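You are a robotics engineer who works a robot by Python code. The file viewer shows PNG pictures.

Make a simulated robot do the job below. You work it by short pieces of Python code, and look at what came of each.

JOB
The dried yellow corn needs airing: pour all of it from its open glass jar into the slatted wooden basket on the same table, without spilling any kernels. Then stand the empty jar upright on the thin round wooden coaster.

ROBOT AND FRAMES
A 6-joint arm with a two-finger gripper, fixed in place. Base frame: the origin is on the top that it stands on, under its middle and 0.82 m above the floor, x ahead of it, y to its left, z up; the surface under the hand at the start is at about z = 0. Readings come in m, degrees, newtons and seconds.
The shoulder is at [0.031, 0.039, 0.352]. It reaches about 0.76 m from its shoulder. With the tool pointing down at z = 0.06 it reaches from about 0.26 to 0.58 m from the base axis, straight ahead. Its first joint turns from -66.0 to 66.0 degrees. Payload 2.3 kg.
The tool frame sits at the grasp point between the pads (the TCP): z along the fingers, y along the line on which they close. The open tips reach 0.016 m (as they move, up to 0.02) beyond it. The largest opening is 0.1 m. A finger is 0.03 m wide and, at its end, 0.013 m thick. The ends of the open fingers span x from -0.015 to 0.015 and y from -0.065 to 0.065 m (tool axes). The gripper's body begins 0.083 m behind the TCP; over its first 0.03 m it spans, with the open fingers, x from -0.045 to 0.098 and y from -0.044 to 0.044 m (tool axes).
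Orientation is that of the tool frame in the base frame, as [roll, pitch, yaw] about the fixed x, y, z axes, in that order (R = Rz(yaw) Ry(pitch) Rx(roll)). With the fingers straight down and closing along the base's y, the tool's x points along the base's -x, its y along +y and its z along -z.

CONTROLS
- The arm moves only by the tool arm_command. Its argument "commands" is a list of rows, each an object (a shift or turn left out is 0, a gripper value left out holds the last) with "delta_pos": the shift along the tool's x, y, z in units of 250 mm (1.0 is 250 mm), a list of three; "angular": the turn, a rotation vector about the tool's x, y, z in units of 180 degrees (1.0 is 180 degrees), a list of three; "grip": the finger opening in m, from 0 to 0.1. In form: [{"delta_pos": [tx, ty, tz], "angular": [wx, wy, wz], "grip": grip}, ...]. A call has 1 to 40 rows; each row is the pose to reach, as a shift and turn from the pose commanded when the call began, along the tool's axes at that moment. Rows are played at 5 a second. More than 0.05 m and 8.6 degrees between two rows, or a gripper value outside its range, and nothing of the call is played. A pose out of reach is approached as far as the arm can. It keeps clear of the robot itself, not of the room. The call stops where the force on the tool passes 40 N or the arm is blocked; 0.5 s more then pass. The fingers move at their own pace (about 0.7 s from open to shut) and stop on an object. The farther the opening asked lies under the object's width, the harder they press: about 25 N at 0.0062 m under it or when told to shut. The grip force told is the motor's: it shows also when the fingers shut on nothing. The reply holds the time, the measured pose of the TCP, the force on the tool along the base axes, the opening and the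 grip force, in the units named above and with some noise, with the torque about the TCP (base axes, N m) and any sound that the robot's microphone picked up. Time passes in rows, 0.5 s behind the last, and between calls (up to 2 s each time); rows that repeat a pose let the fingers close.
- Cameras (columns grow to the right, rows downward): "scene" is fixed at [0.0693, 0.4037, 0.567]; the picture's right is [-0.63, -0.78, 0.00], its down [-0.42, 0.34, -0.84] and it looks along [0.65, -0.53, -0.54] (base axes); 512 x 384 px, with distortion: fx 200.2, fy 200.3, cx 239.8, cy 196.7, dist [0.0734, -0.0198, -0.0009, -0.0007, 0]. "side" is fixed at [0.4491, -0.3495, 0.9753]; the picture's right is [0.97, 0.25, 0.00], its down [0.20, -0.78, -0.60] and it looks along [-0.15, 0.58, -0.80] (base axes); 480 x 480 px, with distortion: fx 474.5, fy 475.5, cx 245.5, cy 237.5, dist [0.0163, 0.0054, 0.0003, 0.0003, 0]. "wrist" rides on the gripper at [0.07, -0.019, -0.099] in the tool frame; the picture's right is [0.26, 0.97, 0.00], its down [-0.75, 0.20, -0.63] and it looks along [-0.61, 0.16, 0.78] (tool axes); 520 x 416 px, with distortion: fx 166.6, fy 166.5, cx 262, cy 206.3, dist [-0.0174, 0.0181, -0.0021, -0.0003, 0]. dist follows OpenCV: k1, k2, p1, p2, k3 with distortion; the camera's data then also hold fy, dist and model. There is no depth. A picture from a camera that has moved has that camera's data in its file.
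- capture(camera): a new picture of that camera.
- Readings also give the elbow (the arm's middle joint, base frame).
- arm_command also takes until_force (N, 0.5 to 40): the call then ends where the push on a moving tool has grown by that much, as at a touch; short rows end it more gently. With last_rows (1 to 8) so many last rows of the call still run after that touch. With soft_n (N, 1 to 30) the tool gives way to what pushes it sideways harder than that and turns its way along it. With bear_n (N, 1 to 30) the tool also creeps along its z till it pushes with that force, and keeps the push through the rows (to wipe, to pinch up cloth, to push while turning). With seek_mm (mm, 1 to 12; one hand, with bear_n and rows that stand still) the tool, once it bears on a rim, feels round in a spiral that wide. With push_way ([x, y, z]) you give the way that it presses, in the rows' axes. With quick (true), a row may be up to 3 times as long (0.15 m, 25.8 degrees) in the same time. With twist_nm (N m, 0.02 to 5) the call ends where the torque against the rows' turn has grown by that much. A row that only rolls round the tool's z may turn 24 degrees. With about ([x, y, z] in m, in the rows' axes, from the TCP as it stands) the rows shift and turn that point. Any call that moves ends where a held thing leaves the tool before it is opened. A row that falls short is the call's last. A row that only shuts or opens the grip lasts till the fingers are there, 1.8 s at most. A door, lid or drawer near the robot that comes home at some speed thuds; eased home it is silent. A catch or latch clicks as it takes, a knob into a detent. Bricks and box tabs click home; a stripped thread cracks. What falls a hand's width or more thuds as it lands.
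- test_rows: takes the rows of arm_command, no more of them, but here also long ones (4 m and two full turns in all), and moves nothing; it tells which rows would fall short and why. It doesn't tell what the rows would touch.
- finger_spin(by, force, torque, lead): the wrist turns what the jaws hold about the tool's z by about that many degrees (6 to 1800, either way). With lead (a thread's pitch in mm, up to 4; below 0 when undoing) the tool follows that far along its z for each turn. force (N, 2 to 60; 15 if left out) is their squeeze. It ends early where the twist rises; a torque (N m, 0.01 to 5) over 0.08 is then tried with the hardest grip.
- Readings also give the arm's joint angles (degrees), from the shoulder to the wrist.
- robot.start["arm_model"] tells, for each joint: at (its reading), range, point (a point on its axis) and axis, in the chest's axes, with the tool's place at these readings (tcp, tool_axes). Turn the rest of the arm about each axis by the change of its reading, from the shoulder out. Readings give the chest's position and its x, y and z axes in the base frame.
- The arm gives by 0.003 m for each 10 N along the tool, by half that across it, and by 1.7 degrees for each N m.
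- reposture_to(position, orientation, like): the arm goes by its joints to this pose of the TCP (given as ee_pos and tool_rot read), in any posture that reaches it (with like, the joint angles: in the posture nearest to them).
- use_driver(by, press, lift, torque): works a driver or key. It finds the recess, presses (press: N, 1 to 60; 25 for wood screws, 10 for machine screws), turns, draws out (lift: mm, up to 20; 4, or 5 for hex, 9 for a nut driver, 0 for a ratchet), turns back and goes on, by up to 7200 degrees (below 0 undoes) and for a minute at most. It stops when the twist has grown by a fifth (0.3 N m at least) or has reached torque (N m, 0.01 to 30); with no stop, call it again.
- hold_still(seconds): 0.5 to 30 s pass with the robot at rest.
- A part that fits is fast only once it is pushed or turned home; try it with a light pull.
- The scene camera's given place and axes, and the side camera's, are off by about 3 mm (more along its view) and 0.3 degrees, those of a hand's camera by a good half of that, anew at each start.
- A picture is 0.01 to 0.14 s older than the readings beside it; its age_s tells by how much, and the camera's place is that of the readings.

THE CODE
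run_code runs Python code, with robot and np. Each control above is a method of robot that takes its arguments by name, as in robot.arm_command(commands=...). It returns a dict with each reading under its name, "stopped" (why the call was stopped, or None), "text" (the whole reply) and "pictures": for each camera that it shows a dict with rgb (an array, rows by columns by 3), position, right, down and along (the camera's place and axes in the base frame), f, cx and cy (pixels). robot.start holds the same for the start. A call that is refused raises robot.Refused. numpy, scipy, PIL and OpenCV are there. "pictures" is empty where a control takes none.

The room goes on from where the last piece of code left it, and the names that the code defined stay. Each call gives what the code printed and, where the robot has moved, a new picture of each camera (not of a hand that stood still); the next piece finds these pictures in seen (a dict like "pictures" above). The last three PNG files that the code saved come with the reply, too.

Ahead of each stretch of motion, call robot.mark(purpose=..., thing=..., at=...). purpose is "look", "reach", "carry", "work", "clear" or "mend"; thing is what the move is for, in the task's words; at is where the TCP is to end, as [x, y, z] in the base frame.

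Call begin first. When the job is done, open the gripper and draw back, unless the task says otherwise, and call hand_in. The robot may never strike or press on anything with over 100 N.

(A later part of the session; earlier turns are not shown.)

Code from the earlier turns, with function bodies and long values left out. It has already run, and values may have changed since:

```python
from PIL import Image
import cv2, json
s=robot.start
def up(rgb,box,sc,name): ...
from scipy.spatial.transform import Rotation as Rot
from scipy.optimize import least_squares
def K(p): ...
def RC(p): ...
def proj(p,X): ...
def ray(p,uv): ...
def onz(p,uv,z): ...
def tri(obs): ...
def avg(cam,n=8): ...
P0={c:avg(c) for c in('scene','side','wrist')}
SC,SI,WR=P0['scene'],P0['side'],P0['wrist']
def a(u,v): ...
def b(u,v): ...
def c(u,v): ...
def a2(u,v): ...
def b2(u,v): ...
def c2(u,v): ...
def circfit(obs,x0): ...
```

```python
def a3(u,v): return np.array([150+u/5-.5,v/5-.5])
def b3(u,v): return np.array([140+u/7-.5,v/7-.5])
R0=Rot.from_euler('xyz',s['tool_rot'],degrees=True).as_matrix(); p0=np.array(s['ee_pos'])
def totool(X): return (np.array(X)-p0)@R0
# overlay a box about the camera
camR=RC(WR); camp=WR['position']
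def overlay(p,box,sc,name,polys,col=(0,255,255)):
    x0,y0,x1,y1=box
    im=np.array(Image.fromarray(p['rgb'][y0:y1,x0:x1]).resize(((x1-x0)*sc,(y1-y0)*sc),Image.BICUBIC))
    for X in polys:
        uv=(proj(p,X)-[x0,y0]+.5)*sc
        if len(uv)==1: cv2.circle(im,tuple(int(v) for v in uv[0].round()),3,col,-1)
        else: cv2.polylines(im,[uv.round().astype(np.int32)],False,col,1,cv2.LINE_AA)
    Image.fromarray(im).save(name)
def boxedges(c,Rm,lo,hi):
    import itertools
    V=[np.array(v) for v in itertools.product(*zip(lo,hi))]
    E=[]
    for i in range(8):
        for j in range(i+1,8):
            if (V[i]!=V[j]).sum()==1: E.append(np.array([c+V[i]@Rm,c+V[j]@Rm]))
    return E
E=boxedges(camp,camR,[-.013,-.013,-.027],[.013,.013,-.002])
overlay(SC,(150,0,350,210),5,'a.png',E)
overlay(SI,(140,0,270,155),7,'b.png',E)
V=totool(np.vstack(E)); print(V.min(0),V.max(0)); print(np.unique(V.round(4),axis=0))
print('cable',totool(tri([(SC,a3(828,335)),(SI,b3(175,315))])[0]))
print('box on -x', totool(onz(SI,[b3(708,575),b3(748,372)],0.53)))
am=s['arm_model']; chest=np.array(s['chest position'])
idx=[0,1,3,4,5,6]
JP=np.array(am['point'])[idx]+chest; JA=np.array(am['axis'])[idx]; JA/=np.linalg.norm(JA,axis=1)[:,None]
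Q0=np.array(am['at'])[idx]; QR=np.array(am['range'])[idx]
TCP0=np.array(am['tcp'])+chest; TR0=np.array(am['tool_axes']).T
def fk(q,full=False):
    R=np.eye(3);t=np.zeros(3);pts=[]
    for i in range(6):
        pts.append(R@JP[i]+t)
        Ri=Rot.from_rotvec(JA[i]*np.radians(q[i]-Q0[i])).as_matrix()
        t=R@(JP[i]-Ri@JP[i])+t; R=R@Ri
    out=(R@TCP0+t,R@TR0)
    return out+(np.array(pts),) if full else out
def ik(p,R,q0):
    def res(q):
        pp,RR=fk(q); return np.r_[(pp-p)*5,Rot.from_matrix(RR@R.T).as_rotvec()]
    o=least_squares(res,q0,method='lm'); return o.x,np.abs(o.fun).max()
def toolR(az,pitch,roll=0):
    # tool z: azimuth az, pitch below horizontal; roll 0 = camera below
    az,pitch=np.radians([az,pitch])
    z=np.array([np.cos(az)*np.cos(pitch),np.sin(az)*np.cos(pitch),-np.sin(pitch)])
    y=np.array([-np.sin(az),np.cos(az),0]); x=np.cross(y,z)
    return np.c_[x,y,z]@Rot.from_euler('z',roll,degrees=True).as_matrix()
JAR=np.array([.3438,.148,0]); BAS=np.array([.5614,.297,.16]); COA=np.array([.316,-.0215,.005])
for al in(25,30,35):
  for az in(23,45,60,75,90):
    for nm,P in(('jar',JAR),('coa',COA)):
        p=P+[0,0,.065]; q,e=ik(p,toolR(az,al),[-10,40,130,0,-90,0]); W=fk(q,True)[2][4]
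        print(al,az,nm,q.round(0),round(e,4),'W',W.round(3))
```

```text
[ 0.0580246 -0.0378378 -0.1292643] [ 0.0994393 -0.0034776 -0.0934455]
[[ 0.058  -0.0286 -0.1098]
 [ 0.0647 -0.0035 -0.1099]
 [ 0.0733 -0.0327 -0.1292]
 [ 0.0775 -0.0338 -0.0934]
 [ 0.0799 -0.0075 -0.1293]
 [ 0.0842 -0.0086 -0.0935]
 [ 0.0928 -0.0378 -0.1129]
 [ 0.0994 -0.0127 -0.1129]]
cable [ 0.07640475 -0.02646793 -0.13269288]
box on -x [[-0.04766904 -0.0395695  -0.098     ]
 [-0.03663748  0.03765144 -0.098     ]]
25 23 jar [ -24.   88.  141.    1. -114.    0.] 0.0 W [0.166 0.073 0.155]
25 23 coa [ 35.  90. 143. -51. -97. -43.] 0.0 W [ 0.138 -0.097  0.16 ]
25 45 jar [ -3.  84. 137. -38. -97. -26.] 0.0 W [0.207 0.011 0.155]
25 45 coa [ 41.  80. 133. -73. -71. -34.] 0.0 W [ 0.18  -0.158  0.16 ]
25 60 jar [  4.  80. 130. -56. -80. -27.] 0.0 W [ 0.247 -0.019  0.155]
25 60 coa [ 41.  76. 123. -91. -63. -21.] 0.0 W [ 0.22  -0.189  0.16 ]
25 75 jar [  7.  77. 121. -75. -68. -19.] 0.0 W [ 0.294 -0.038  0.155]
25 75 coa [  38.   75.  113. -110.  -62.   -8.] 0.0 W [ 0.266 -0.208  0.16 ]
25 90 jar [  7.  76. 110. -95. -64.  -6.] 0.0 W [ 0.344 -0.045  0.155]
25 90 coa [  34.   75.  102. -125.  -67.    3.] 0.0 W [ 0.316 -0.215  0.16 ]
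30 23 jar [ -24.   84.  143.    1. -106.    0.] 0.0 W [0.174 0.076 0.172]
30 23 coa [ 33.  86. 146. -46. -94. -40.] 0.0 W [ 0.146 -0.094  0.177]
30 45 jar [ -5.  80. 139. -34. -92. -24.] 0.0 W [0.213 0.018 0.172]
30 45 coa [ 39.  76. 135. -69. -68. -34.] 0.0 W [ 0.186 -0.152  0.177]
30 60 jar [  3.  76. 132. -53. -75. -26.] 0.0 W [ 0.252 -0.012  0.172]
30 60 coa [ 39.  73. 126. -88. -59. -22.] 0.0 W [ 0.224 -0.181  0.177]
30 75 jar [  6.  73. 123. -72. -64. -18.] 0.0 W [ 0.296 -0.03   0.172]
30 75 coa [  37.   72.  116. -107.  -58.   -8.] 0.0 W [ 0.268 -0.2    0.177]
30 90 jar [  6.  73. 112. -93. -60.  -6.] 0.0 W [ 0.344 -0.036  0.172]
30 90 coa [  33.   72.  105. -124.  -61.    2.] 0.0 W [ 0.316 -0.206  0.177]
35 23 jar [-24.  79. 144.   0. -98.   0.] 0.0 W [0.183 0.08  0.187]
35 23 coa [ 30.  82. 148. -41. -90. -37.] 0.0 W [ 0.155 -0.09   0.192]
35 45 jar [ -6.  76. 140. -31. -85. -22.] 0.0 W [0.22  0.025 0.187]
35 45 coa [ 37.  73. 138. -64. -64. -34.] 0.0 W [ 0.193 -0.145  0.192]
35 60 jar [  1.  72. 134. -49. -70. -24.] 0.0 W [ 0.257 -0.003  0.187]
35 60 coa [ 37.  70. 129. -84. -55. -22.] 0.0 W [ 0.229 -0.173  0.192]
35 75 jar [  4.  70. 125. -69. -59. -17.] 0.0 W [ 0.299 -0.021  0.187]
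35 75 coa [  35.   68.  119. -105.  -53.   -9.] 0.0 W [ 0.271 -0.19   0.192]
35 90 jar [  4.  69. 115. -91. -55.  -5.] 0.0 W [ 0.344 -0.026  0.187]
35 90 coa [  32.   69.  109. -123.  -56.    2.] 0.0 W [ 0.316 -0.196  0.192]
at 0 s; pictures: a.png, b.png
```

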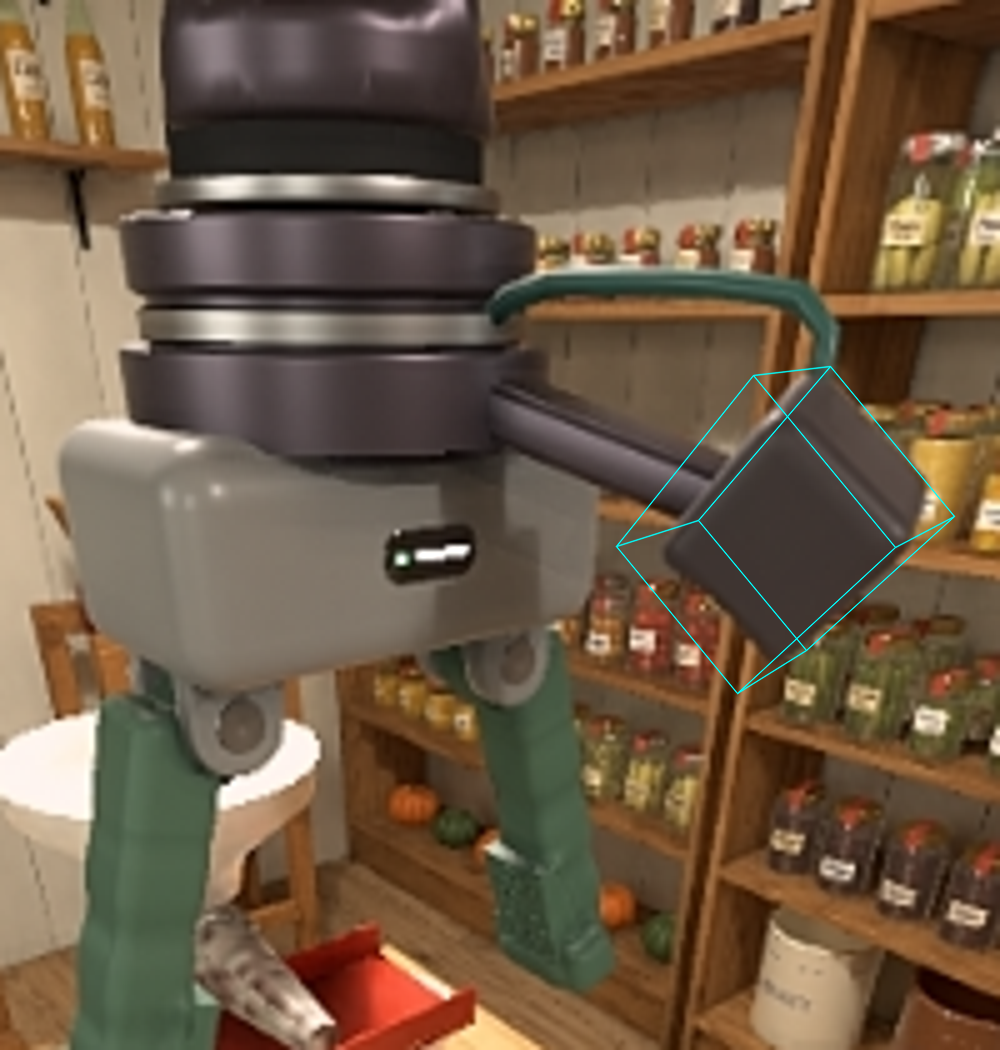

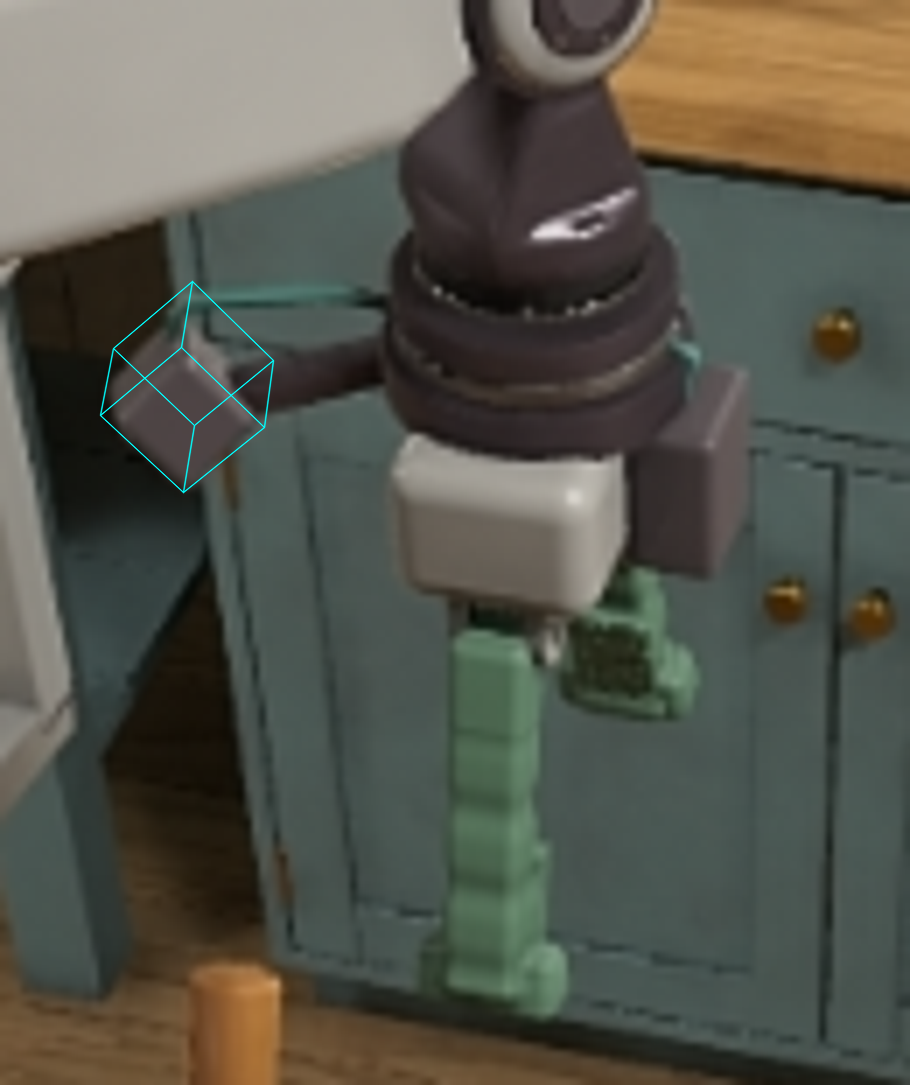

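```python
def tool2base(X,p=p0,R=R0): return np.array(X)@R.T+p
E=boxedges(p0,R0.T,[-.015,-.063,-.016],[.015,-.05,.016])+boxedges(p0,R0.T,[-.015,.05,-.016],[.015,.063,.016])
overlay(SC,(150,100,290,250),7,'a.png',E)
overlay(WR,(90,130,400,330),4,'b.png',E)
def circ(c,r,z,n=60):
    t=np.linspace(0,2*np.pi,n); return np.c_[c[0]+r*np.cos(t),c[1]+r*np.sin(t),np.full(n,z)]
def jarpolys(J,r=.038): return [circ(J,r,0.002),circ(J,r,.09),circ(J,.0325,.1075)]
overlay(SI,(225,265,290,340),8,'t1.png',jarpolys(JAR))
overlay(SC,(222,240,280,305),9,'t2.png',jarpolys(JAR))
overlay(WR,(170,105,230,165),10,'t3.png',jarpolys(JAR))
def hcat(names,out):
    ims=[Image.open(n) for n in names]; W=sum(i.width for i in ims);H=max(i.height for i in ims)
    o=Image.new('RGB',(W,H));x=0
    for i in ims:o.paste(i,(x,0));x+=i.width
    o.save(out)
hcat(['t1.png','t2.png','t3.png'],'c.png')
import os
for n in('a.png','b.png','c.png'): Image.open(n).copy().save(n)
```

```text
at 0 s; pictures: a.png, b.png, c.png
```

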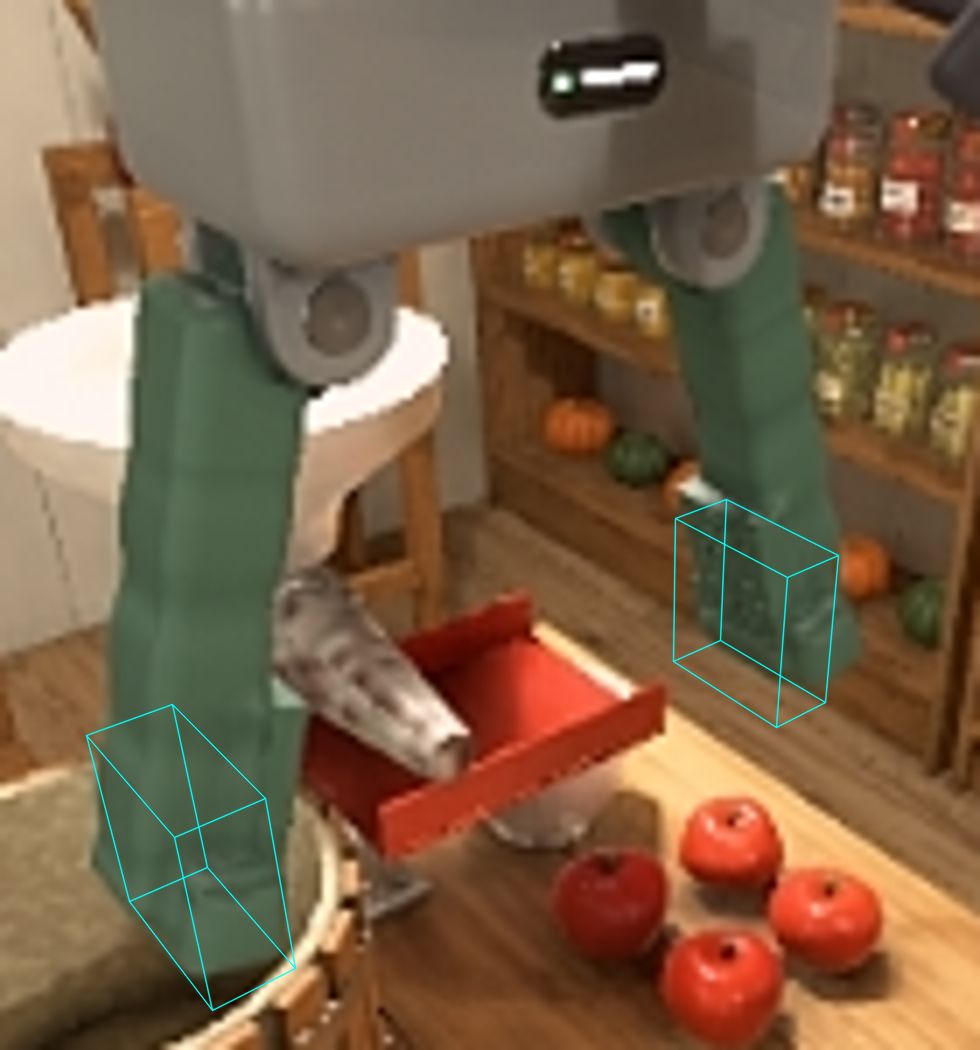

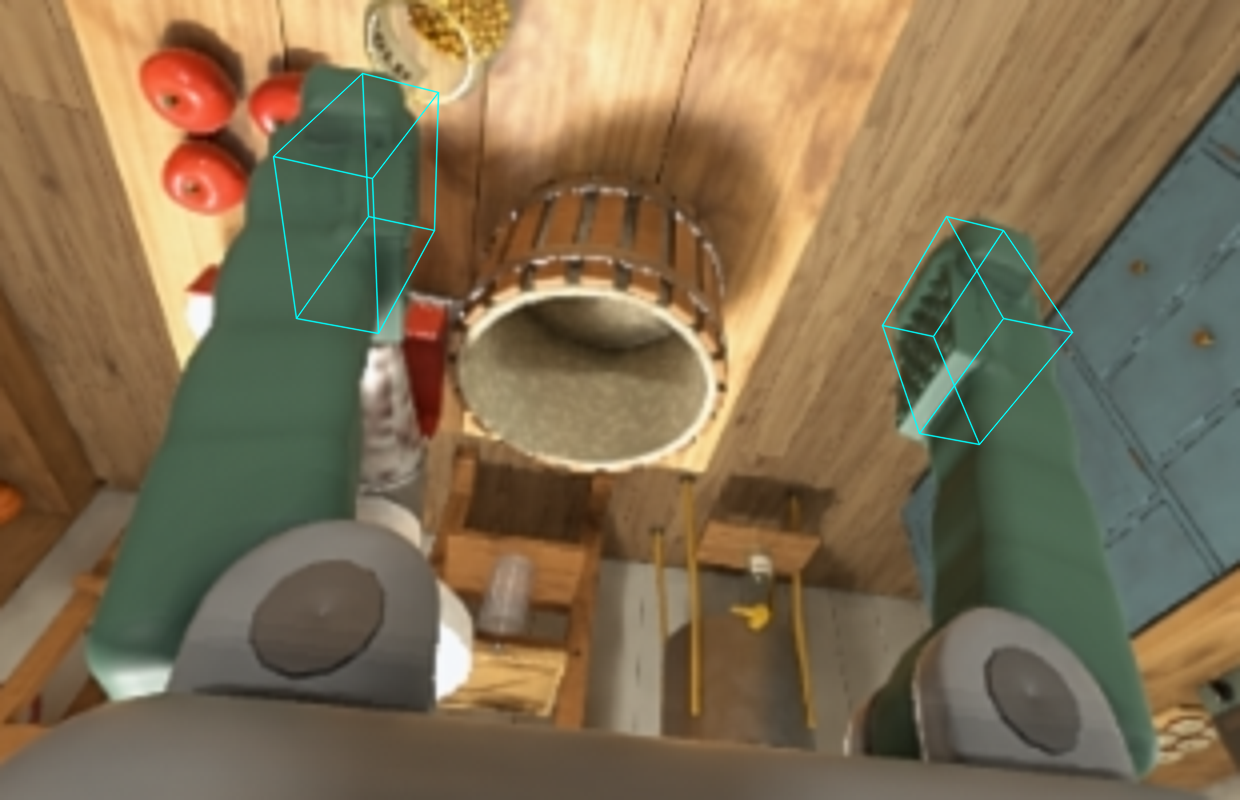

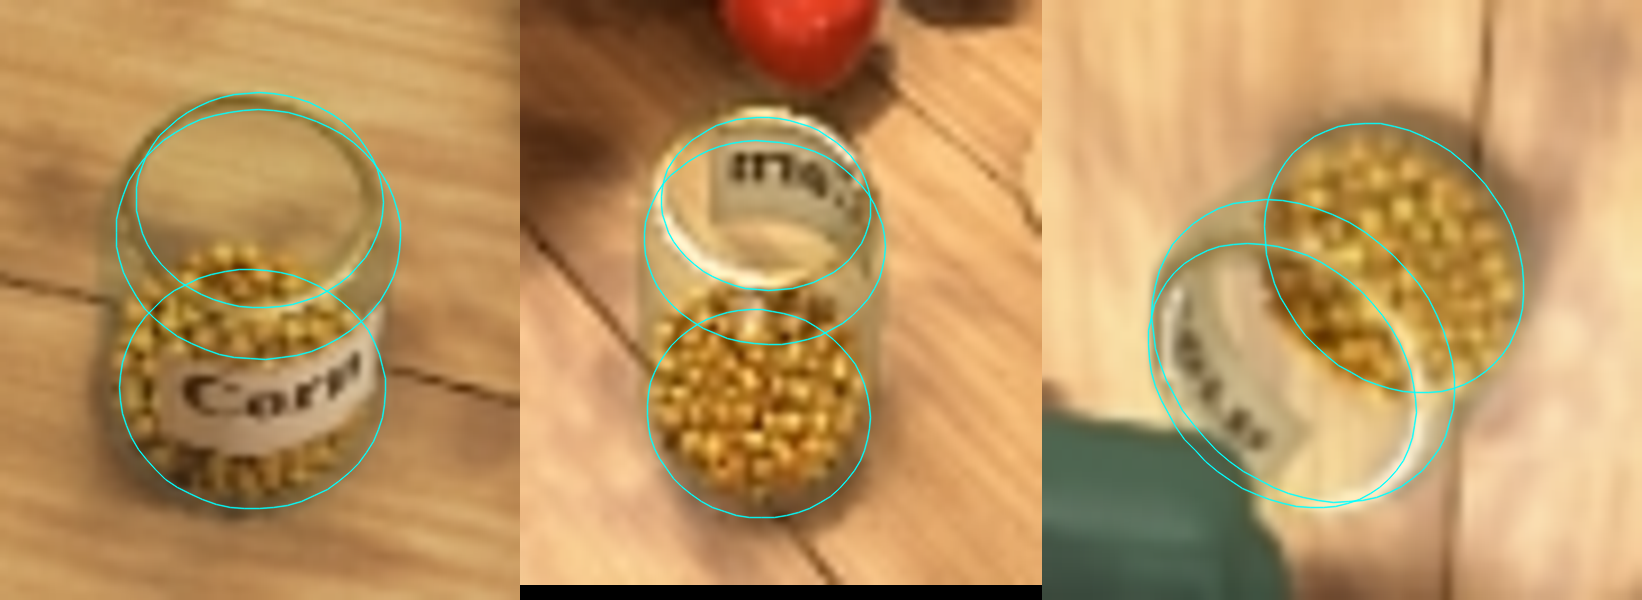

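```python
import itertools
def boxpts(lo,hi,st=.01):
    g=[np.linspace(l,h,max(2,int(np.ceil((h-l)/st))+1)) for l,h in zip(lo,hi)]
    return np.array(list(itertools.product(*g)))
def cylpts(r,z0,z1,st=.012):
    return np.vstack([circ((0,0),r,z,20) for z in np.arange(z0,z1+1e-6,st)])
HAND={'fingers':np.vstack([boxpts([-.015,.047,-.03],[.015,.066,.018]),boxpts([-.015,-.066,-.03],[.015,-.047,.018]),boxpts([-.012,.03,-.083],[.012,.06,-.03]),boxpts([-.012,-.06,-.083],[.012,-.03,-.03])]),
 'body':np.vstack([boxpts([-.048,-.048,-.125],[.03,.048,-.083]),cylpts(.042,-.25,-.11)]),
 'cam':np.vstack([V,boxpts([.03,-.03,-.135],[.08,0,-.105])])}
def sd_cyl(X,c,r,z0,z1):
    d=np.c_[np.hypot(X[:,0]-c[0],X[:,1]-c[1])-r,np.maximum(z0-X[:,2],X[:,2]-z1)]
    return np.minimum(d.max(1),0)+np.linalg.norm(np.maximum(d,0),axis=1)
def sd_seg(X,a_,b_,r):
    a_,b_=np.array(a_),np.array(b_);t=np.clip((X-a_)@(b_-a_)/((b_-a_)@(b_-a_)),0,1);return np.linalg.norm(X-a_-t[:,None]*(b_-a_),axis=1)-r
def sd_box(X,lo,hi):
    d=np.maximum(np.array(lo)-X,X-np.array(hi));return np.minimum(d.max(1),0)+np.linalg.norm(np.maximum(d,0),axis=1)
def sd_ring(X,c,r0,r1,z1):
    rr=np.hypot(X[:,0]-c[0],X[:,1]-c[1]);d=np.c_[np.maximum(r0-rr,rr-r1),X[:,2]-z1]
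    return np.minimum(d.max(1),0)+np.linalg.norm(np.maximum(d,0),axis=1)
OBS={'table':lambda X:X[:,2],
 'basket':lambda X:sd_ring(X,BAS,.094,.118,.163),
 'lever':lambda X:sd_seg(X,[.129,.165,.05],[.13,.309,.336],.016),
 'cracker':lambda X:sd_box(X,[.085,.125,0],[.175,.45,.06]),
 'tray':lambda X:sd_box(X,[.51,.0,.13],[.66,.185,.195]),
 'spout':lambda X:sd_seg(X,[.52,.145,.197],[.7,.145,.2],.025),
 'hopper':lambda X:sd_cyl(X,[.694,.143],.112,.25,.335),
 'tomatoes':lambda X:sd_box(X,[.418,-.09,0],[.58,.075,.065]),
 'base':lambda X:sd_box(X,[-.1,-.11,0],[.11,.11,.22])}
def clear(poses,jar_static=None,jar_tool=None,skip=()):
    best={}
    for i,(p,R) in enumerate(poses):
        parts=dict(HAND)
        if jar_tool is not None: parts['jar']=jar_tool
        ob=dict(OBS)
        if jar_static is not None: ob['jar']=lambda X:sd_cyl(X,jar_static,.039,0,.11)
        for hn,H in parts.items():
            X=H@R.T+p
            for on,f in ob.items():
                if (hn,on) in skip: continue
                d=f(X).min()
                if d<best.get(on,(9,))[0]: best[on]=(round(float(d),3),hn,i)
    return best
AL=24;AZ=60;ZG=.063
RG=toolR(AZ,AL); hdir=np.array([np.cos(np.radians(AZ)),np.sin(np.radians(AZ)),0])
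PG=JAR+[0,0,ZG]
for back,z in((.09,.11),(.08,.14),(.08,.17),(.07,.2)):
    p=JAR-back*hdir+[0,0,z]; q,e=ik(p,RG,[4,80,130,-56,-80,-27])
    poses=[fk(Q0+(q-Q0)*t) for t in np.linspace(0,1,41)]
    print(back,z,q.round(0),clear(poses,JAR)); print(np.array([p for p,_ in poses[::5]]).round(3).tolist())
def rows_from(poses,pc,Rc,grips=None):
    rows=[]
    for i,(p,R) in enumerate(poses):
        r={'delta_pos':(Rc.T@(p-pc)/.25).tolist(),'angular':(Rot.from_matrix(Rc.T@R).as_rotvec()/np.pi).tolist()}
        if grips is not None and grips[i] is not None: r['grip']=float(grips[i])
        rows.append(r)
    return rows
p=JAR-.08*hdir+[0,0,.14]; q,e=ik(p,RG,[4,80,130,-56,-80,-27])
poses=[fk(Q0+(q-Q0)*t) for t in np.linspace(0,1,25)[1:]]
t=robot.test_rows(commands=rows_from(poses,p0,R0)); print(t)
```

```text
0.09 0.11 [ 26.  74. 141. -73. -73. -37.] {'table': (0.031, 'fingers', 31), 'basket': (0.035, 'fingers', 16), 'lever': (0.108, 'fingers', 0), 'cracker': (0.077, 'fingers', 39), 'tray': (-0.009, 'fingers', 20), 'spout': (0.022, 'fingers', 15), 'hopper': (0.088, 'body', 17), 'tomatoes': (-0.021, 'fingers', 29), 'base': (0.037, 'body', 40), 'jar': (0.006, 'fingers', 29)}
[[0.234, 0.296, 0.433], [0.339, 0.262, 0.358], [0.416, 0.205, 0.286], [0.458, 0.143, 0.214], [0.462, 0.09, 0.146], [0.432, 0.058, 0.09], [0.382, 0.051, 0.06], [0.332, 0.061, 0.066], [0.299, 0.07, 0.11]]
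0.08 0.14 [ 23.  67. 146. -71. -73. -34.] {'table': (0.058, 'fingers', 31), 'basket': (0.04, 'fingers', 16), 'lever': (0.108, 'fingers', 0), 'cracker': (0.092, 'fingers', 38), 'tray': (-0.004, 'fingers', 19), 'spout': (0.025, 'fingers', 16), 'hopper': (0.093, 'fingers', 16), 'tomatoes': (0.0, 'fingers', 31), 'base': (0.044, 'body', 40), 'jar': (-0.006, 'fingers', 30)}
[[0.234, 0.296, 0.433], [0.335, 0.263, 0.362], [0.41, 0.208, 0.293], [0.451, 0.15, 0.227], [0.457, 0.1, 0.164], [0.431, 0.071, 0.113], [0.384, 0.063, 0.086], [0.336, 0.072, 0.095], [0.304, 0.079, 0.14]]
0.08 0.17 [ 23.  59. 149. -73. -72. -30.] {'table': (0.084, 'fingers', 30), 'basket': (0.05, 'fingers', 17), 'lever': (0.108, 'fingers', 0), 'cracker': (0.107, 'fingers', 37), 'tray': (-0.0, 'fingers', 20), 'spout': (0.036, 'fingers', 16), 'hopper': (0.093, 'fingers', 16), 'tomatoes': (0.028, 'fingers', 31), 'base': (0.054, 'body', 40), 'jar': (-0.006, 'fingers', 30)}
[[0.234, 0.296, 0.433], [0.333, 0.261, 0.366], [0.407, 0.205, 0.303], [0.448, 0.147, 0.242], [0.455, 0.098, 0.184], [0.43, 0.069, 0.137], [0.385, 0.062, 0.113], [0.337, 0.071, 0.123], [0.304, 0.079, 0.17]]
0.07 0.2 [ 21.  50. 152. -72. -71. -23.] {'table': (0.115, 'fingers', 30), 'basket': (0.059, 'fingers', 18), 'lever': (0.108, 'fingers', 0), 'cracker': (0.131, 'fingers', 37), 'tray': (0.003, 'fingers', 22), 'spout': (0.042, 'fingers', 18), 'hopper': (0.091, 'fingers', 18), 'tomatoes': (0.061, 'fingers', 32), 'base': (0.076, 'body', 40), 'jar': (0.006, 'fingers', 30)}
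[[0.234, 0.296, 0.433], [0.33, 0.261, 0.371], [0.402, 0.208, 0.314], [0.444, 0.153, 0.26], [0.454, 0.108, 0.209], [0.434, 0.08, 0.168], [0.393, 0.072, 0.146], [0.346, 0.08, 0.155], [0.309, 0.087, 0.2]]
{'stopped': None, 'text': 'every row is in reach', 'every row is in reach': '', 'pictures': {}}
at 0 s; pictures: scene, wrist, side
```

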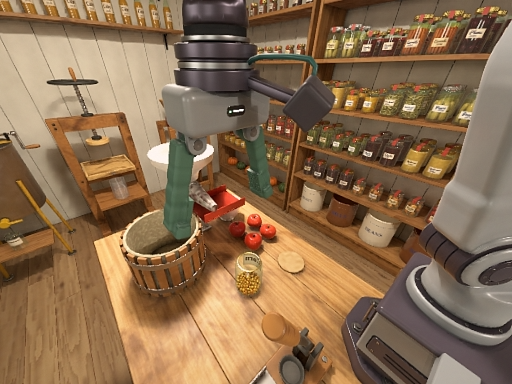

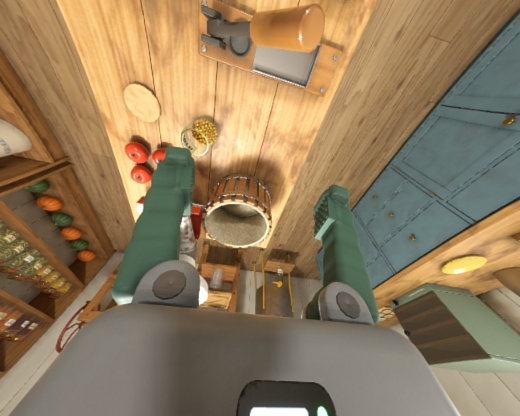

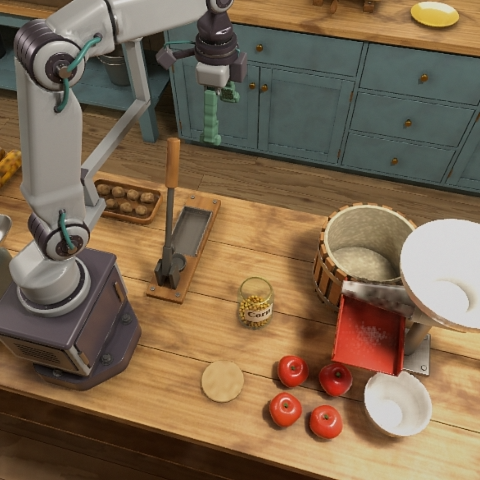

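```python
from scipy.interpolate import CubicSpline, PchipInterpolator
AZ=70; RG=toolR(AZ,AL); hdir=np.array([np.cos(np.radians(AZ)),np.sin(np.radians(AZ)),0])
PPRE=JAR-.075*hdir+[0,0,.125]
qpre,e=ik(PPRE,RG,[20,70,135,-80,-70,-25]); print(qpre.round(1),e)
N=22
def cost(x):
    Q=np.vstack([Q0,x.reshape(-1,6),qpre]); F=[fk(q) for q in Q]
    P=np.array([f[0] for f in F]); dP=np.diff(P,axis=0)
    dR=np.array([Rot.from_matrix(F[i+1][1]@F[i][1].T).as_rotvec() for i in range(N)])
    dd=np.diff(Q,2,axis=0)
    r=[dP.ravel()/.03,dR.ravel()/.15,dd.ravel()/2.5,np.diff(Q,axis=0).ravel()/14,np.diff(P,2,axis=0).ravel()/.006,
       np.maximum(Q[:,2]-140,0)/.5,Q[:,3]*np.exp(-(Q[:,4]/9)**2)/3]
    return np.concatenate(r)
tt=np.linspace(0,1,N+1)
via=np.array([Q0,[-25,25,130,0,0,-10],qpre]); Qi=PchipInterpolator([0,.55,1],via)(tt)
o=least_squares(cost,Qi[1:-1].ravel(),max_nfev=25)
Qp=np.vstack([Q0,o.x.reshape(-1,6),qpre])
for q in Qp: print(q.round(0),fk(q)[0].round(3))
poses=[fk(q) for q in Qp]; print(clear(poses,JAR))
def steps(poses): 
    return (max(np.linalg.norm(poses[i+1][0]-poses[i][0]) for i in range(len(poses)-1)),max(np.degrees(Rot.from_matrix(poses[i+1][1]@poses[i][1].T).magnitude()) for i in range(len(poses)-1)))
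print(steps(poses))
```

```text
[ 22.6  66.  134.  -83.8 -66.6 -21.9] 2.220446049250313e-15
[-52.  11.  83.   0.  86.  52.] [0.234 0.296 0.433]
[-49.  10.  89.   0.  77.  47.] [0.248 0.292 0.411]
[-47.  10.  95.   1.  69.  43.] [0.261 0.288 0.389]
[-45.  10. 101.   1.  60.  39.] [0.274 0.284 0.367]
[-44.  10. 107.   2.  51.  34.] [0.286 0.279 0.345]
[-42.  11. 112.   2.  42.  30.] [0.298 0.273 0.324]
[-40.  12. 117.   2.  33.  27.] [0.31  0.267 0.304]
[-39.  13. 121.   2.  24.  23.] [0.32  0.26  0.285]
[-37.  15. 125.   2.  15.  20.] [0.33  0.252 0.266]
[-36.  18. 129.   1.   6.  17.] [0.34  0.243 0.249]
[-34.  21. 132.  -1.  -2.  14.] [0.348 0.234 0.232]
[-32.  24. 135.  -5. -10.  11.] [0.355 0.224 0.217]
[-29.  27. 137. -10. -18.   9.] [0.362 0.214 0.202]
[-26.  30. 138. -16. -25.   7.] [0.366 0.203 0.189]
[-21.  34. 139. -23. -31.   4.] [0.369 0.191 0.176]
[-17.  37. 140. -30. -37.   2.] [0.37  0.179 0.165]
[-12.  41. 140. -38. -42.  -1.] [0.369 0.166 0.155]
[ -6.  45. 140. -46. -47.  -4.] [0.365 0.153 0.147]
[ -1.  48. 140. -54. -52.  -7.] [0.359 0.139 0.14 ]
[  5.  53. 139. -61. -56. -11.] [0.351 0.124 0.135]
[ 11.  57. 138. -69. -60. -14.] [0.341 0.109 0.131]
[ 17.  61. 136. -76. -63. -18.] [0.33  0.093 0.128]
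[ 23.  66. 134. -84. -67. -22.] [0.318 0.078 0.125]
{'table': (0.08, 'cam', 22), 'basket': (0.074, 'fingers', 14), 'lever': (0.104, 'cam', 5), 'cracker': (0.097, 'fingers', 22), 'tray': (0.076, 'fingers', 16), 'spout': (0.069, 'fingers', 15), 'hopper': (0.172, 'fingers', 14), 'tomatoes': (0.046, 'fingers', 20), 'base': (0.092, 'body', 22), 'jar': (0.004, 'fingers', 19)}
(np.float64(0.02639382743076991), np.float64(5.80875779872023))
at 0 s; pictures: none, as the robot has not moved
```

```python
PPRE=JAR-.03*hdir+[0,0,.165]
qpre,e=ik(PPRE,RG,[20,70,135,-80,-70,-25]); print(qpre.round(1),e)
N=20; tt=np.linspace(0,1,N+1)
via=np.array([Q0,[-30,22,132,0,0,10],qpre]); Qi=PchipInterpolator([0,.5,1],via)(tt)
o=least_squares(cost,Qi[1:-1].ravel(),max_nfev=25)
Qp=np.vstack([Q0,o.x.reshape(-1,6),qpre])
sp=CubicSpline(tt,Qp)
def ease(n,a_=.18,b_=.22):
    t=np.linspace(0,1,2001); v=np.minimum(1,np.minimum((t+.02)/a_,(1.02-t)/b_)); S=np.r_[0,np.cumsum((v[1:]+v[:-1])/2)]; S/=S[-1]
    return np.interp(np.linspace(0,1,n+1),t,S)
ss=ease(25); Qe=sp(ss)
poses=[fk(q) for q in Qe]
# blend out the model's offset at the start
dp=p0-poses[0][0]; dr=Rot.from_matrix(R0@poses[0][1].T).as_rotvec()
poses=[(p+dp*(1-u),Rot.from_rotvec(dr*(1-u)).as_matrix()@R) for (p,R),u in zip(poses,ss)]
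for q,(p,R) in zip(Qe,poses): print(q.round(0),p.round(3))
print(clear(poses,JAR),steps(poses))
reach1=poses[1:]
print(robot.test_rows(commands=rows_from(reach1,p0,R0))['text'])
# branch check: the whole job as one test
down=[(PG,RG)]
lift=[(JAR+[0,0,.2],RG),(np.array([.42,.24,.25]),toolR(50,20)),(np.array([.55,.31,.245]),toolR(35,5,60)),(np.array([.55,.31,.245]),toolR(35,0,120)),(np.array([.55,.31,.245]),toolR(35,0,165))]
print(robot.test_rows(commands=rows_from(reach1+down+lift,p0,R0))['text'])
```

```text
[ 13.2  56.7 138.3 -77.  -68.6 -16. ] 1.5265566588595902e-15
[-52.  11.  83.   0.  86.  52.] [0.235 0.296 0.432]
[-51.  11.  84.   0.  84.  51.] [0.238 0.296 0.427]
[-50.  11.  87.   0.  80.  49.] [0.244 0.295 0.418]
[-49.  10.  91.   1.  74.  46.] [0.254 0.294 0.405]
[-47.   9.  97.   1.  66.  42.] [0.266 0.292 0.387]
[-45.   9. 102.   2.  57.  38.] [0.279 0.289 0.367]
[-44.   9. 108.   2.  48.  34.] [0.291 0.286 0.348]
[-42.  10. 113.   2.  38.  30.] [0.304 0.282 0.329]
[-41.  11. 118.   2.  29.  27.] [0.315 0.277 0.311]
[-39.  12. 122.   2.  19.  23.] [0.326 0.272 0.293]
[-38.  14. 126.   1.  10.  20.] [0.337 0.265 0.277]
[-37.  17. 130.  -1.   1.  18.] [0.346 0.258 0.262]
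[-35.  19. 133.  -4.  -7.  15.] [0.354 0.25  0.248]
[-33.  22. 135.  -9. -15.  13.] [0.362 0.242 0.234]
[-30.  25. 137. -14. -23.  11.] [0.368 0.232 0.222]
[-26.  29. 138. -21. -29.   9.] [0.372 0.223 0.21 ]
[-22.  32. 139. -28. -36.   6.] [0.374 0.212 0.2  ]
[-17.  35. 140. -36. -41.   4.] [0.375 0.201 0.191]
[-12.  38. 140. -43. -47.   1.] [0.373 0.189 0.183]
[ -7.  42. 140. -51. -52.  -2.] [0.368 0.176 0.177]
[ -2.  46. 140. -58. -57.  -6.] [0.361 0.162 0.172]
[  3.  49. 140. -64. -61.  -9.] [0.353 0.148 0.169]
[  7.  52. 139. -70. -64. -12.] [0.346 0.137 0.167]
[ 10.  54. 139. -73. -66. -14.] [0.34  0.128 0.166]
[ 12.  56. 138. -76. -68. -15.] [0.336 0.123 0.165]
[ 13.  57. 138. -77. -69. -16.] [0.334 0.12  0.165]
{'table': (0.12, 'cam', 25), 'basket': (0.059, 'fingers', 17), 'lever': (0.101, 'cam', 7), 'cracker': (0.131, 'fingers', 25), 'tray': (0.07, 'fingers', 18), 'spout': (0.06, 'fingers', 18), 'hopper': (0.156, 'fingers', 17), 'tomatoes': (0.087, 'fingers', 25), 'base': (0.112, 'body', 25), 'jar': (0.035, 'fingers', 22)} (np.float64(0.02394945251397869), np.float64(5.4525022025852845))
every row is in reach
every row is in reach
at 0 s; pictures: scene, wrist, side
```

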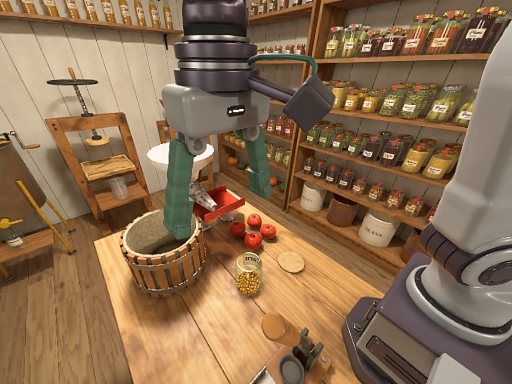

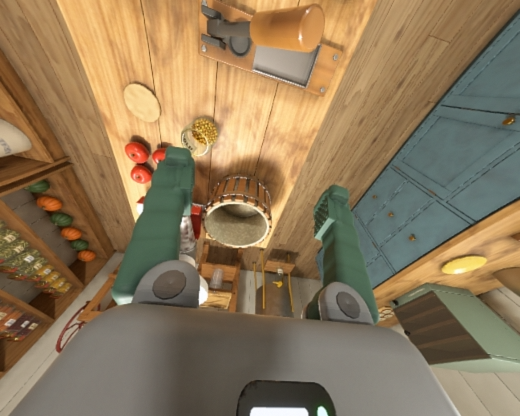

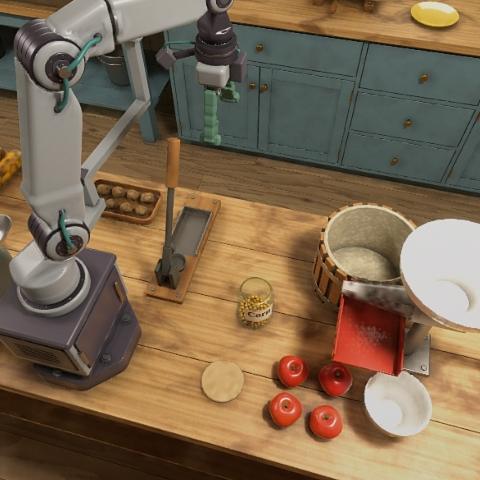

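```python
CMD=[p0.copy(),R0.copy()]
def show(r):
    print({k:r[k] for k in r if k not in('pictures','text','chest position','chest axes')})
def go(poses,grips=None,**kw):
    global last
    r=robot.arm_command(commands=rows_from(poses,CMD[0],CMD[1],grips),**kw); last=r
    if r['stopped'] is None: CMD[0],CMD[1]=poses[-1][0].copy(),poses[-1][1].copy()
    else: CMD[0],CMD[1]=meas(r)
    show(r); return r
def meas(r): return np.array(r['ee_pos']),Rot.from_euler('xyz',r['tool_rot'],degrees=True).as_matrix()
robot.mark(purpose='reach',thing='the open glass jar of corn',at=PG.round(4).tolist())
r=go(reach1)
pm,Rm=meas(r); print(pm-CMD[0],np.degrees(Rot.from_matrix(Rm@CMD[1].T).as_rotvec()))
```

```text
{'stopped': None, 'time_s': 5.3, 'ee_pos': [0.3332, 0.1195, 0.1657], 'tool_rot': [179.8, 65.9, -110.3], 'contact_force': [0.5, 0.3, 0.5], 'wrist_torque': [-0.04, 0.0, 0.02], 'finger_gap': 0.0999, 'grip_force': 0.0, 'joint angles': [13.3, 56.2, 0.0, 138.7, -76.9, -68.4, -15.9], 'elbow': [0.3012, -0.0691, 0.4949], "joints allow a turn about the tool's z of": [180.0, -150.0]}
[-0.0003394  -0.00030922  0.0007    ] [-0.06580192  0.11096589 -0.11736182]
at 5 s; pictures: scene, wrist, side
```

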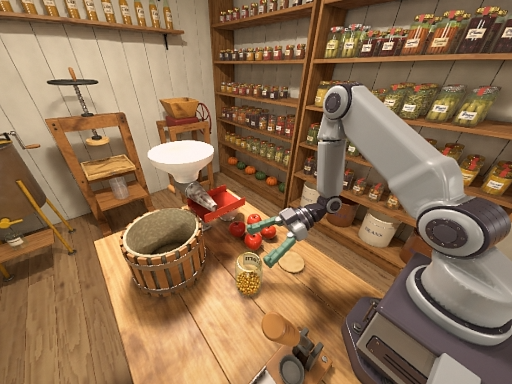

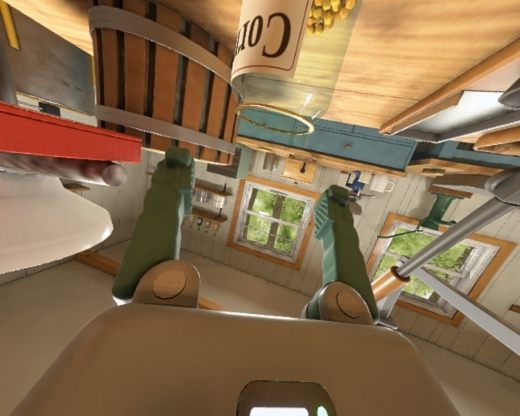

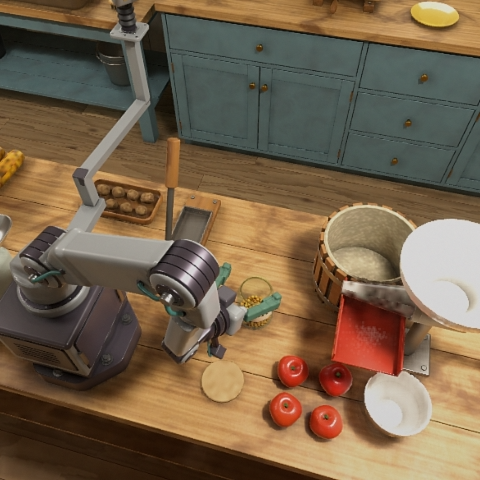

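```python
W1=avg('wrist',6); SC1=avg('scene',6); SI1=avg('side',6)
overlay(W1,(200,0,350,160),7,'a.png',jarpolys(JAR)+[circ(JAR,.038,.06)])
overlay(W1,(0,0,280,220),4,'b.png',[circ(BAS,.112,.16,120),circ(BAS,.112,0,120),np.array([[.5117,.1454,.197]]),np.array([[.517,.1785,.1816]])])
up(SC1['rgb'],(220,180,350,310),7,'c.png')
```

```text
at 5 s; pictures: a.png, b.png, c.png
```

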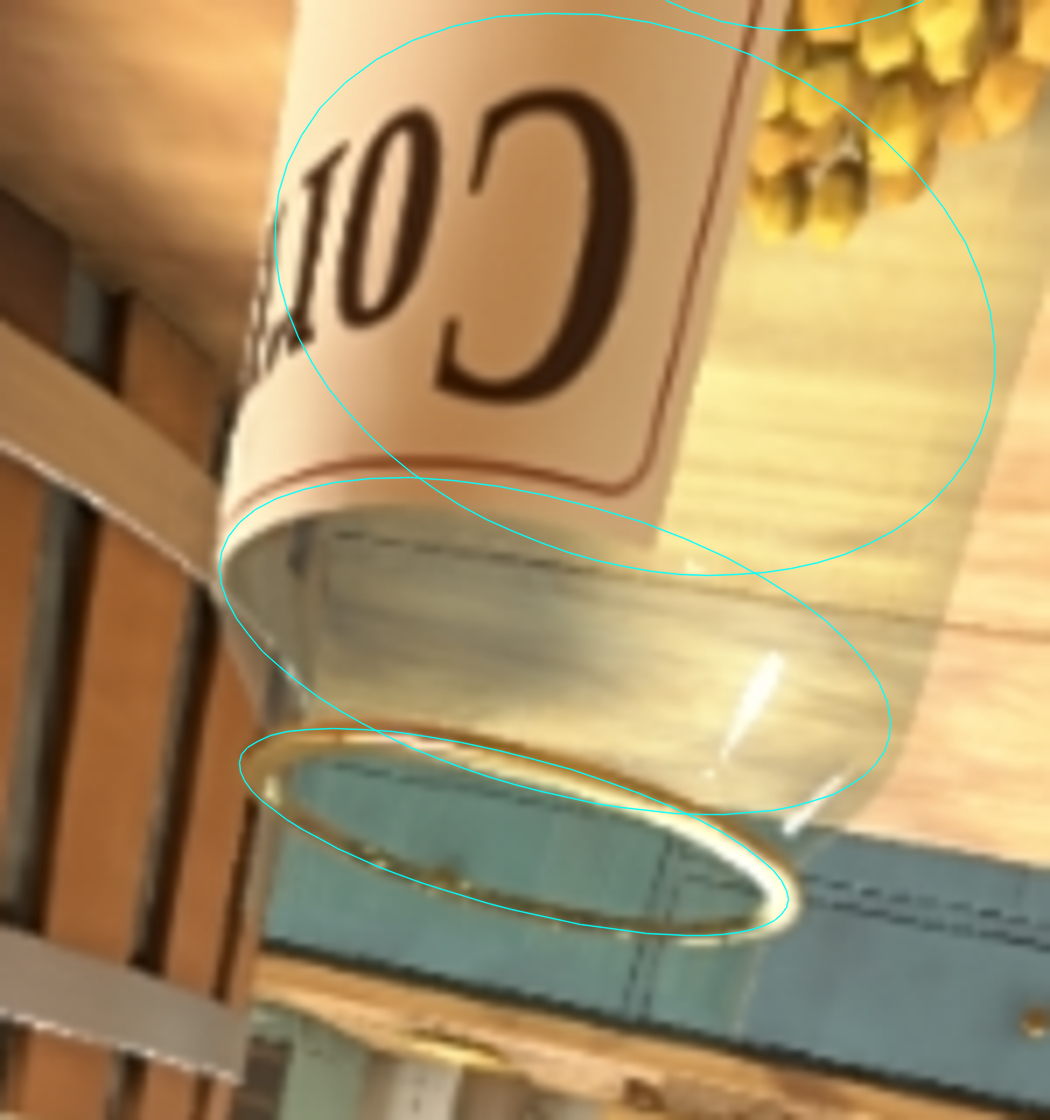

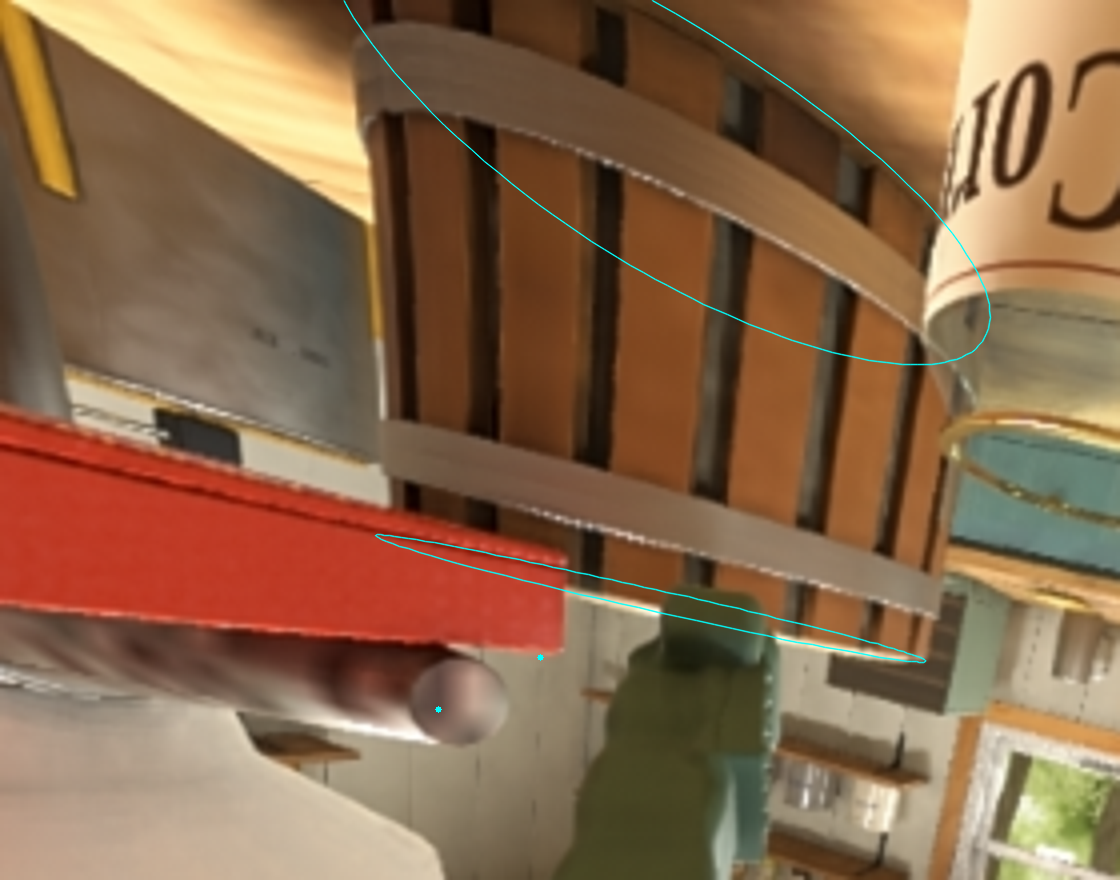

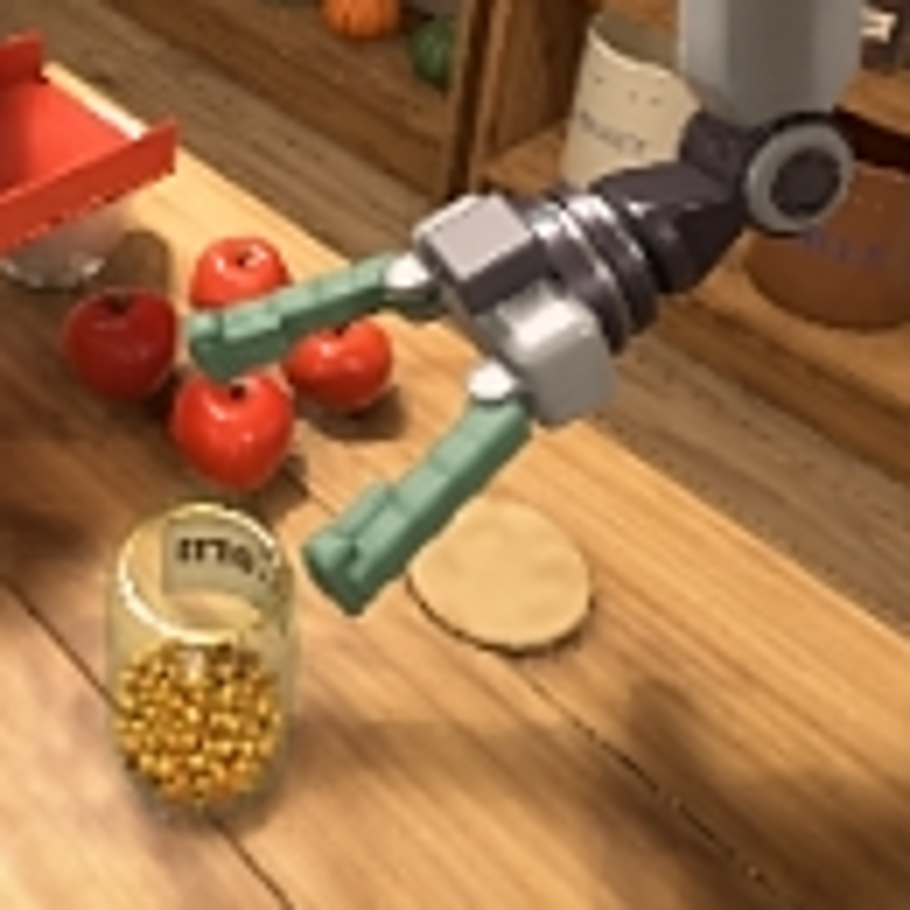

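```python
def w(u,v): return np.array([200+u/7-.5,v/7-.5])
L=[w(295,30),w(268,240),w(225,500)]; Rr=[w(1045,290),w(985,470),w(925,680)]
rim=[w(252,770),w(400,738),w(600,782),w(740,850),w(785,905),w(700,935),w(500,900),w(330,840)]
def res(x):
    r=[]
    for uv in L+Rr:
        d=ray(W1,uv)[0][:2]; d/=np.linalg.norm(d); v=x[:2]-W1['position'][:2]; r.append(abs(d[0]*v[1]-d[1]*v[0])-x[2])
    return np.r_[r,(x[:2]-JAR[:2])@hdir[:2]*.5]
o=least_squares(res,[*JAR[:2],.039]); print(o.x,o.fun.round(4))
JAR=np.array([o.x[0],o.x[1],0]); RJ=o.x[2]
PG=JAR+.002*hdir+[0,0,ZG]
def bez(P,u):
    P=[np.array(p,float) for p in P]
    while len(P)>1: P=[(1-u)*P[i]+u*P[i+1] for i in range(len(P)-1)]
    return P[0]
pa=CMD[0]
poses=[(bez([pa,PG-.022*hdir+[0,0,.03],PG],u),RG) for u in ease(9,.3,.45)[1:]]
print(clear(poses,JAR))
assert np.linalg.norm(JAR[:2]-[.3438,.148])<.004
robot.mark(purpose='reach',thing='the open glass jar of corn',at=PG.round(4).tolist())
r=go(poses+[poses[-1]]*2,[None]*10+[.068])
```

```text
[0.34316802 0.14822508 0.0391212 ] [ 0.0002 -0.0002 -0.      0.0001 -0.0003  0.0002 -0.    ]
{'table': (0.018, 'cam', 8), 'basket': (0.091, 'fingers', 8), 'lever': (0.128, 'fingers', 8), 'cracker': (0.093, 'fingers', 8), 'tray': (0.104, 'fingers', 3), 'spout': (0.098, 'fingers', 0), 'hopper': (0.198, 'fingers', 0), 'tomatoes': (0.03, 'fingers', 6), 'base': (0.108, 'body', 2), 'jar': (-0.003, 'fingers', 8)}
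{'stopped': None, 'time_s': 7.9, 'ee_pos': [0.3432, 0.1515, 0.0631], 'tool_rot': [-179.8, 66.3, -109.9], 'contact_force': [-0.5, 1.4, 0.4], 'mean force': [-0.7, 0.4, 0.14], 'wrist_torque': [0.02, 0.0, -0.01], 'finger_gap': 0.0847, 'grip_force': 24.9, 'joint angles': [6.7, 78.8, 0.0, 123.4, -68.7, -73.0, -22.6], 'elbow': [0.342, -0.0425, 0.3853], "joints allow a turn about the tool's z of": [190.0, -150.0]}
at 8 s; pictures: scene, wrist, side
```

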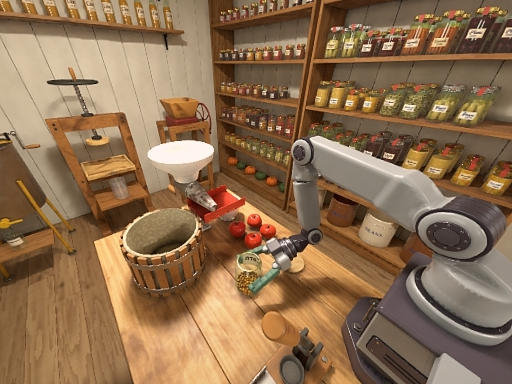

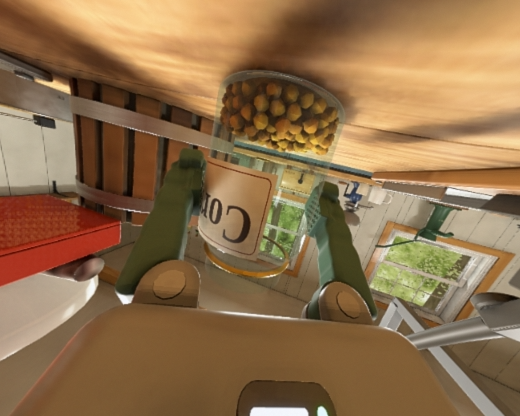

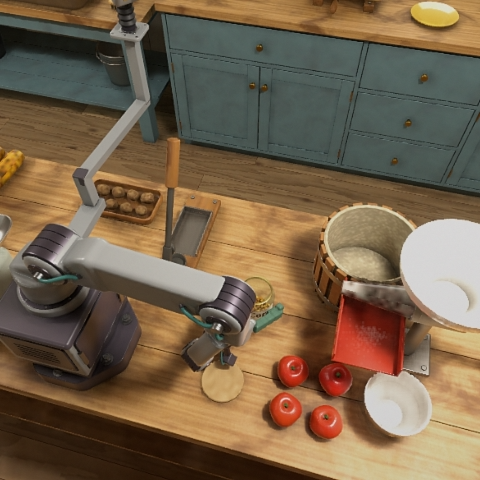

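```python
W2=avg('wrist',6); SC2=avg('scene',6); SI2=avg('side',6)
overlay(W2,(150,50,380,310),4,'a.png',jarpolys(JAR,RJ)+[circ(JAR,RJ,.063)])
overlay(SC2,(215,225,320,310),10,'b.png',[])
overlay(SI2,(200,260,300,370),9,'c.png',[])
print(robot.capture(camera='wrist')['text'])
```

```text
taken
at 8 s; pictures: a.png, b.png, c.png
```

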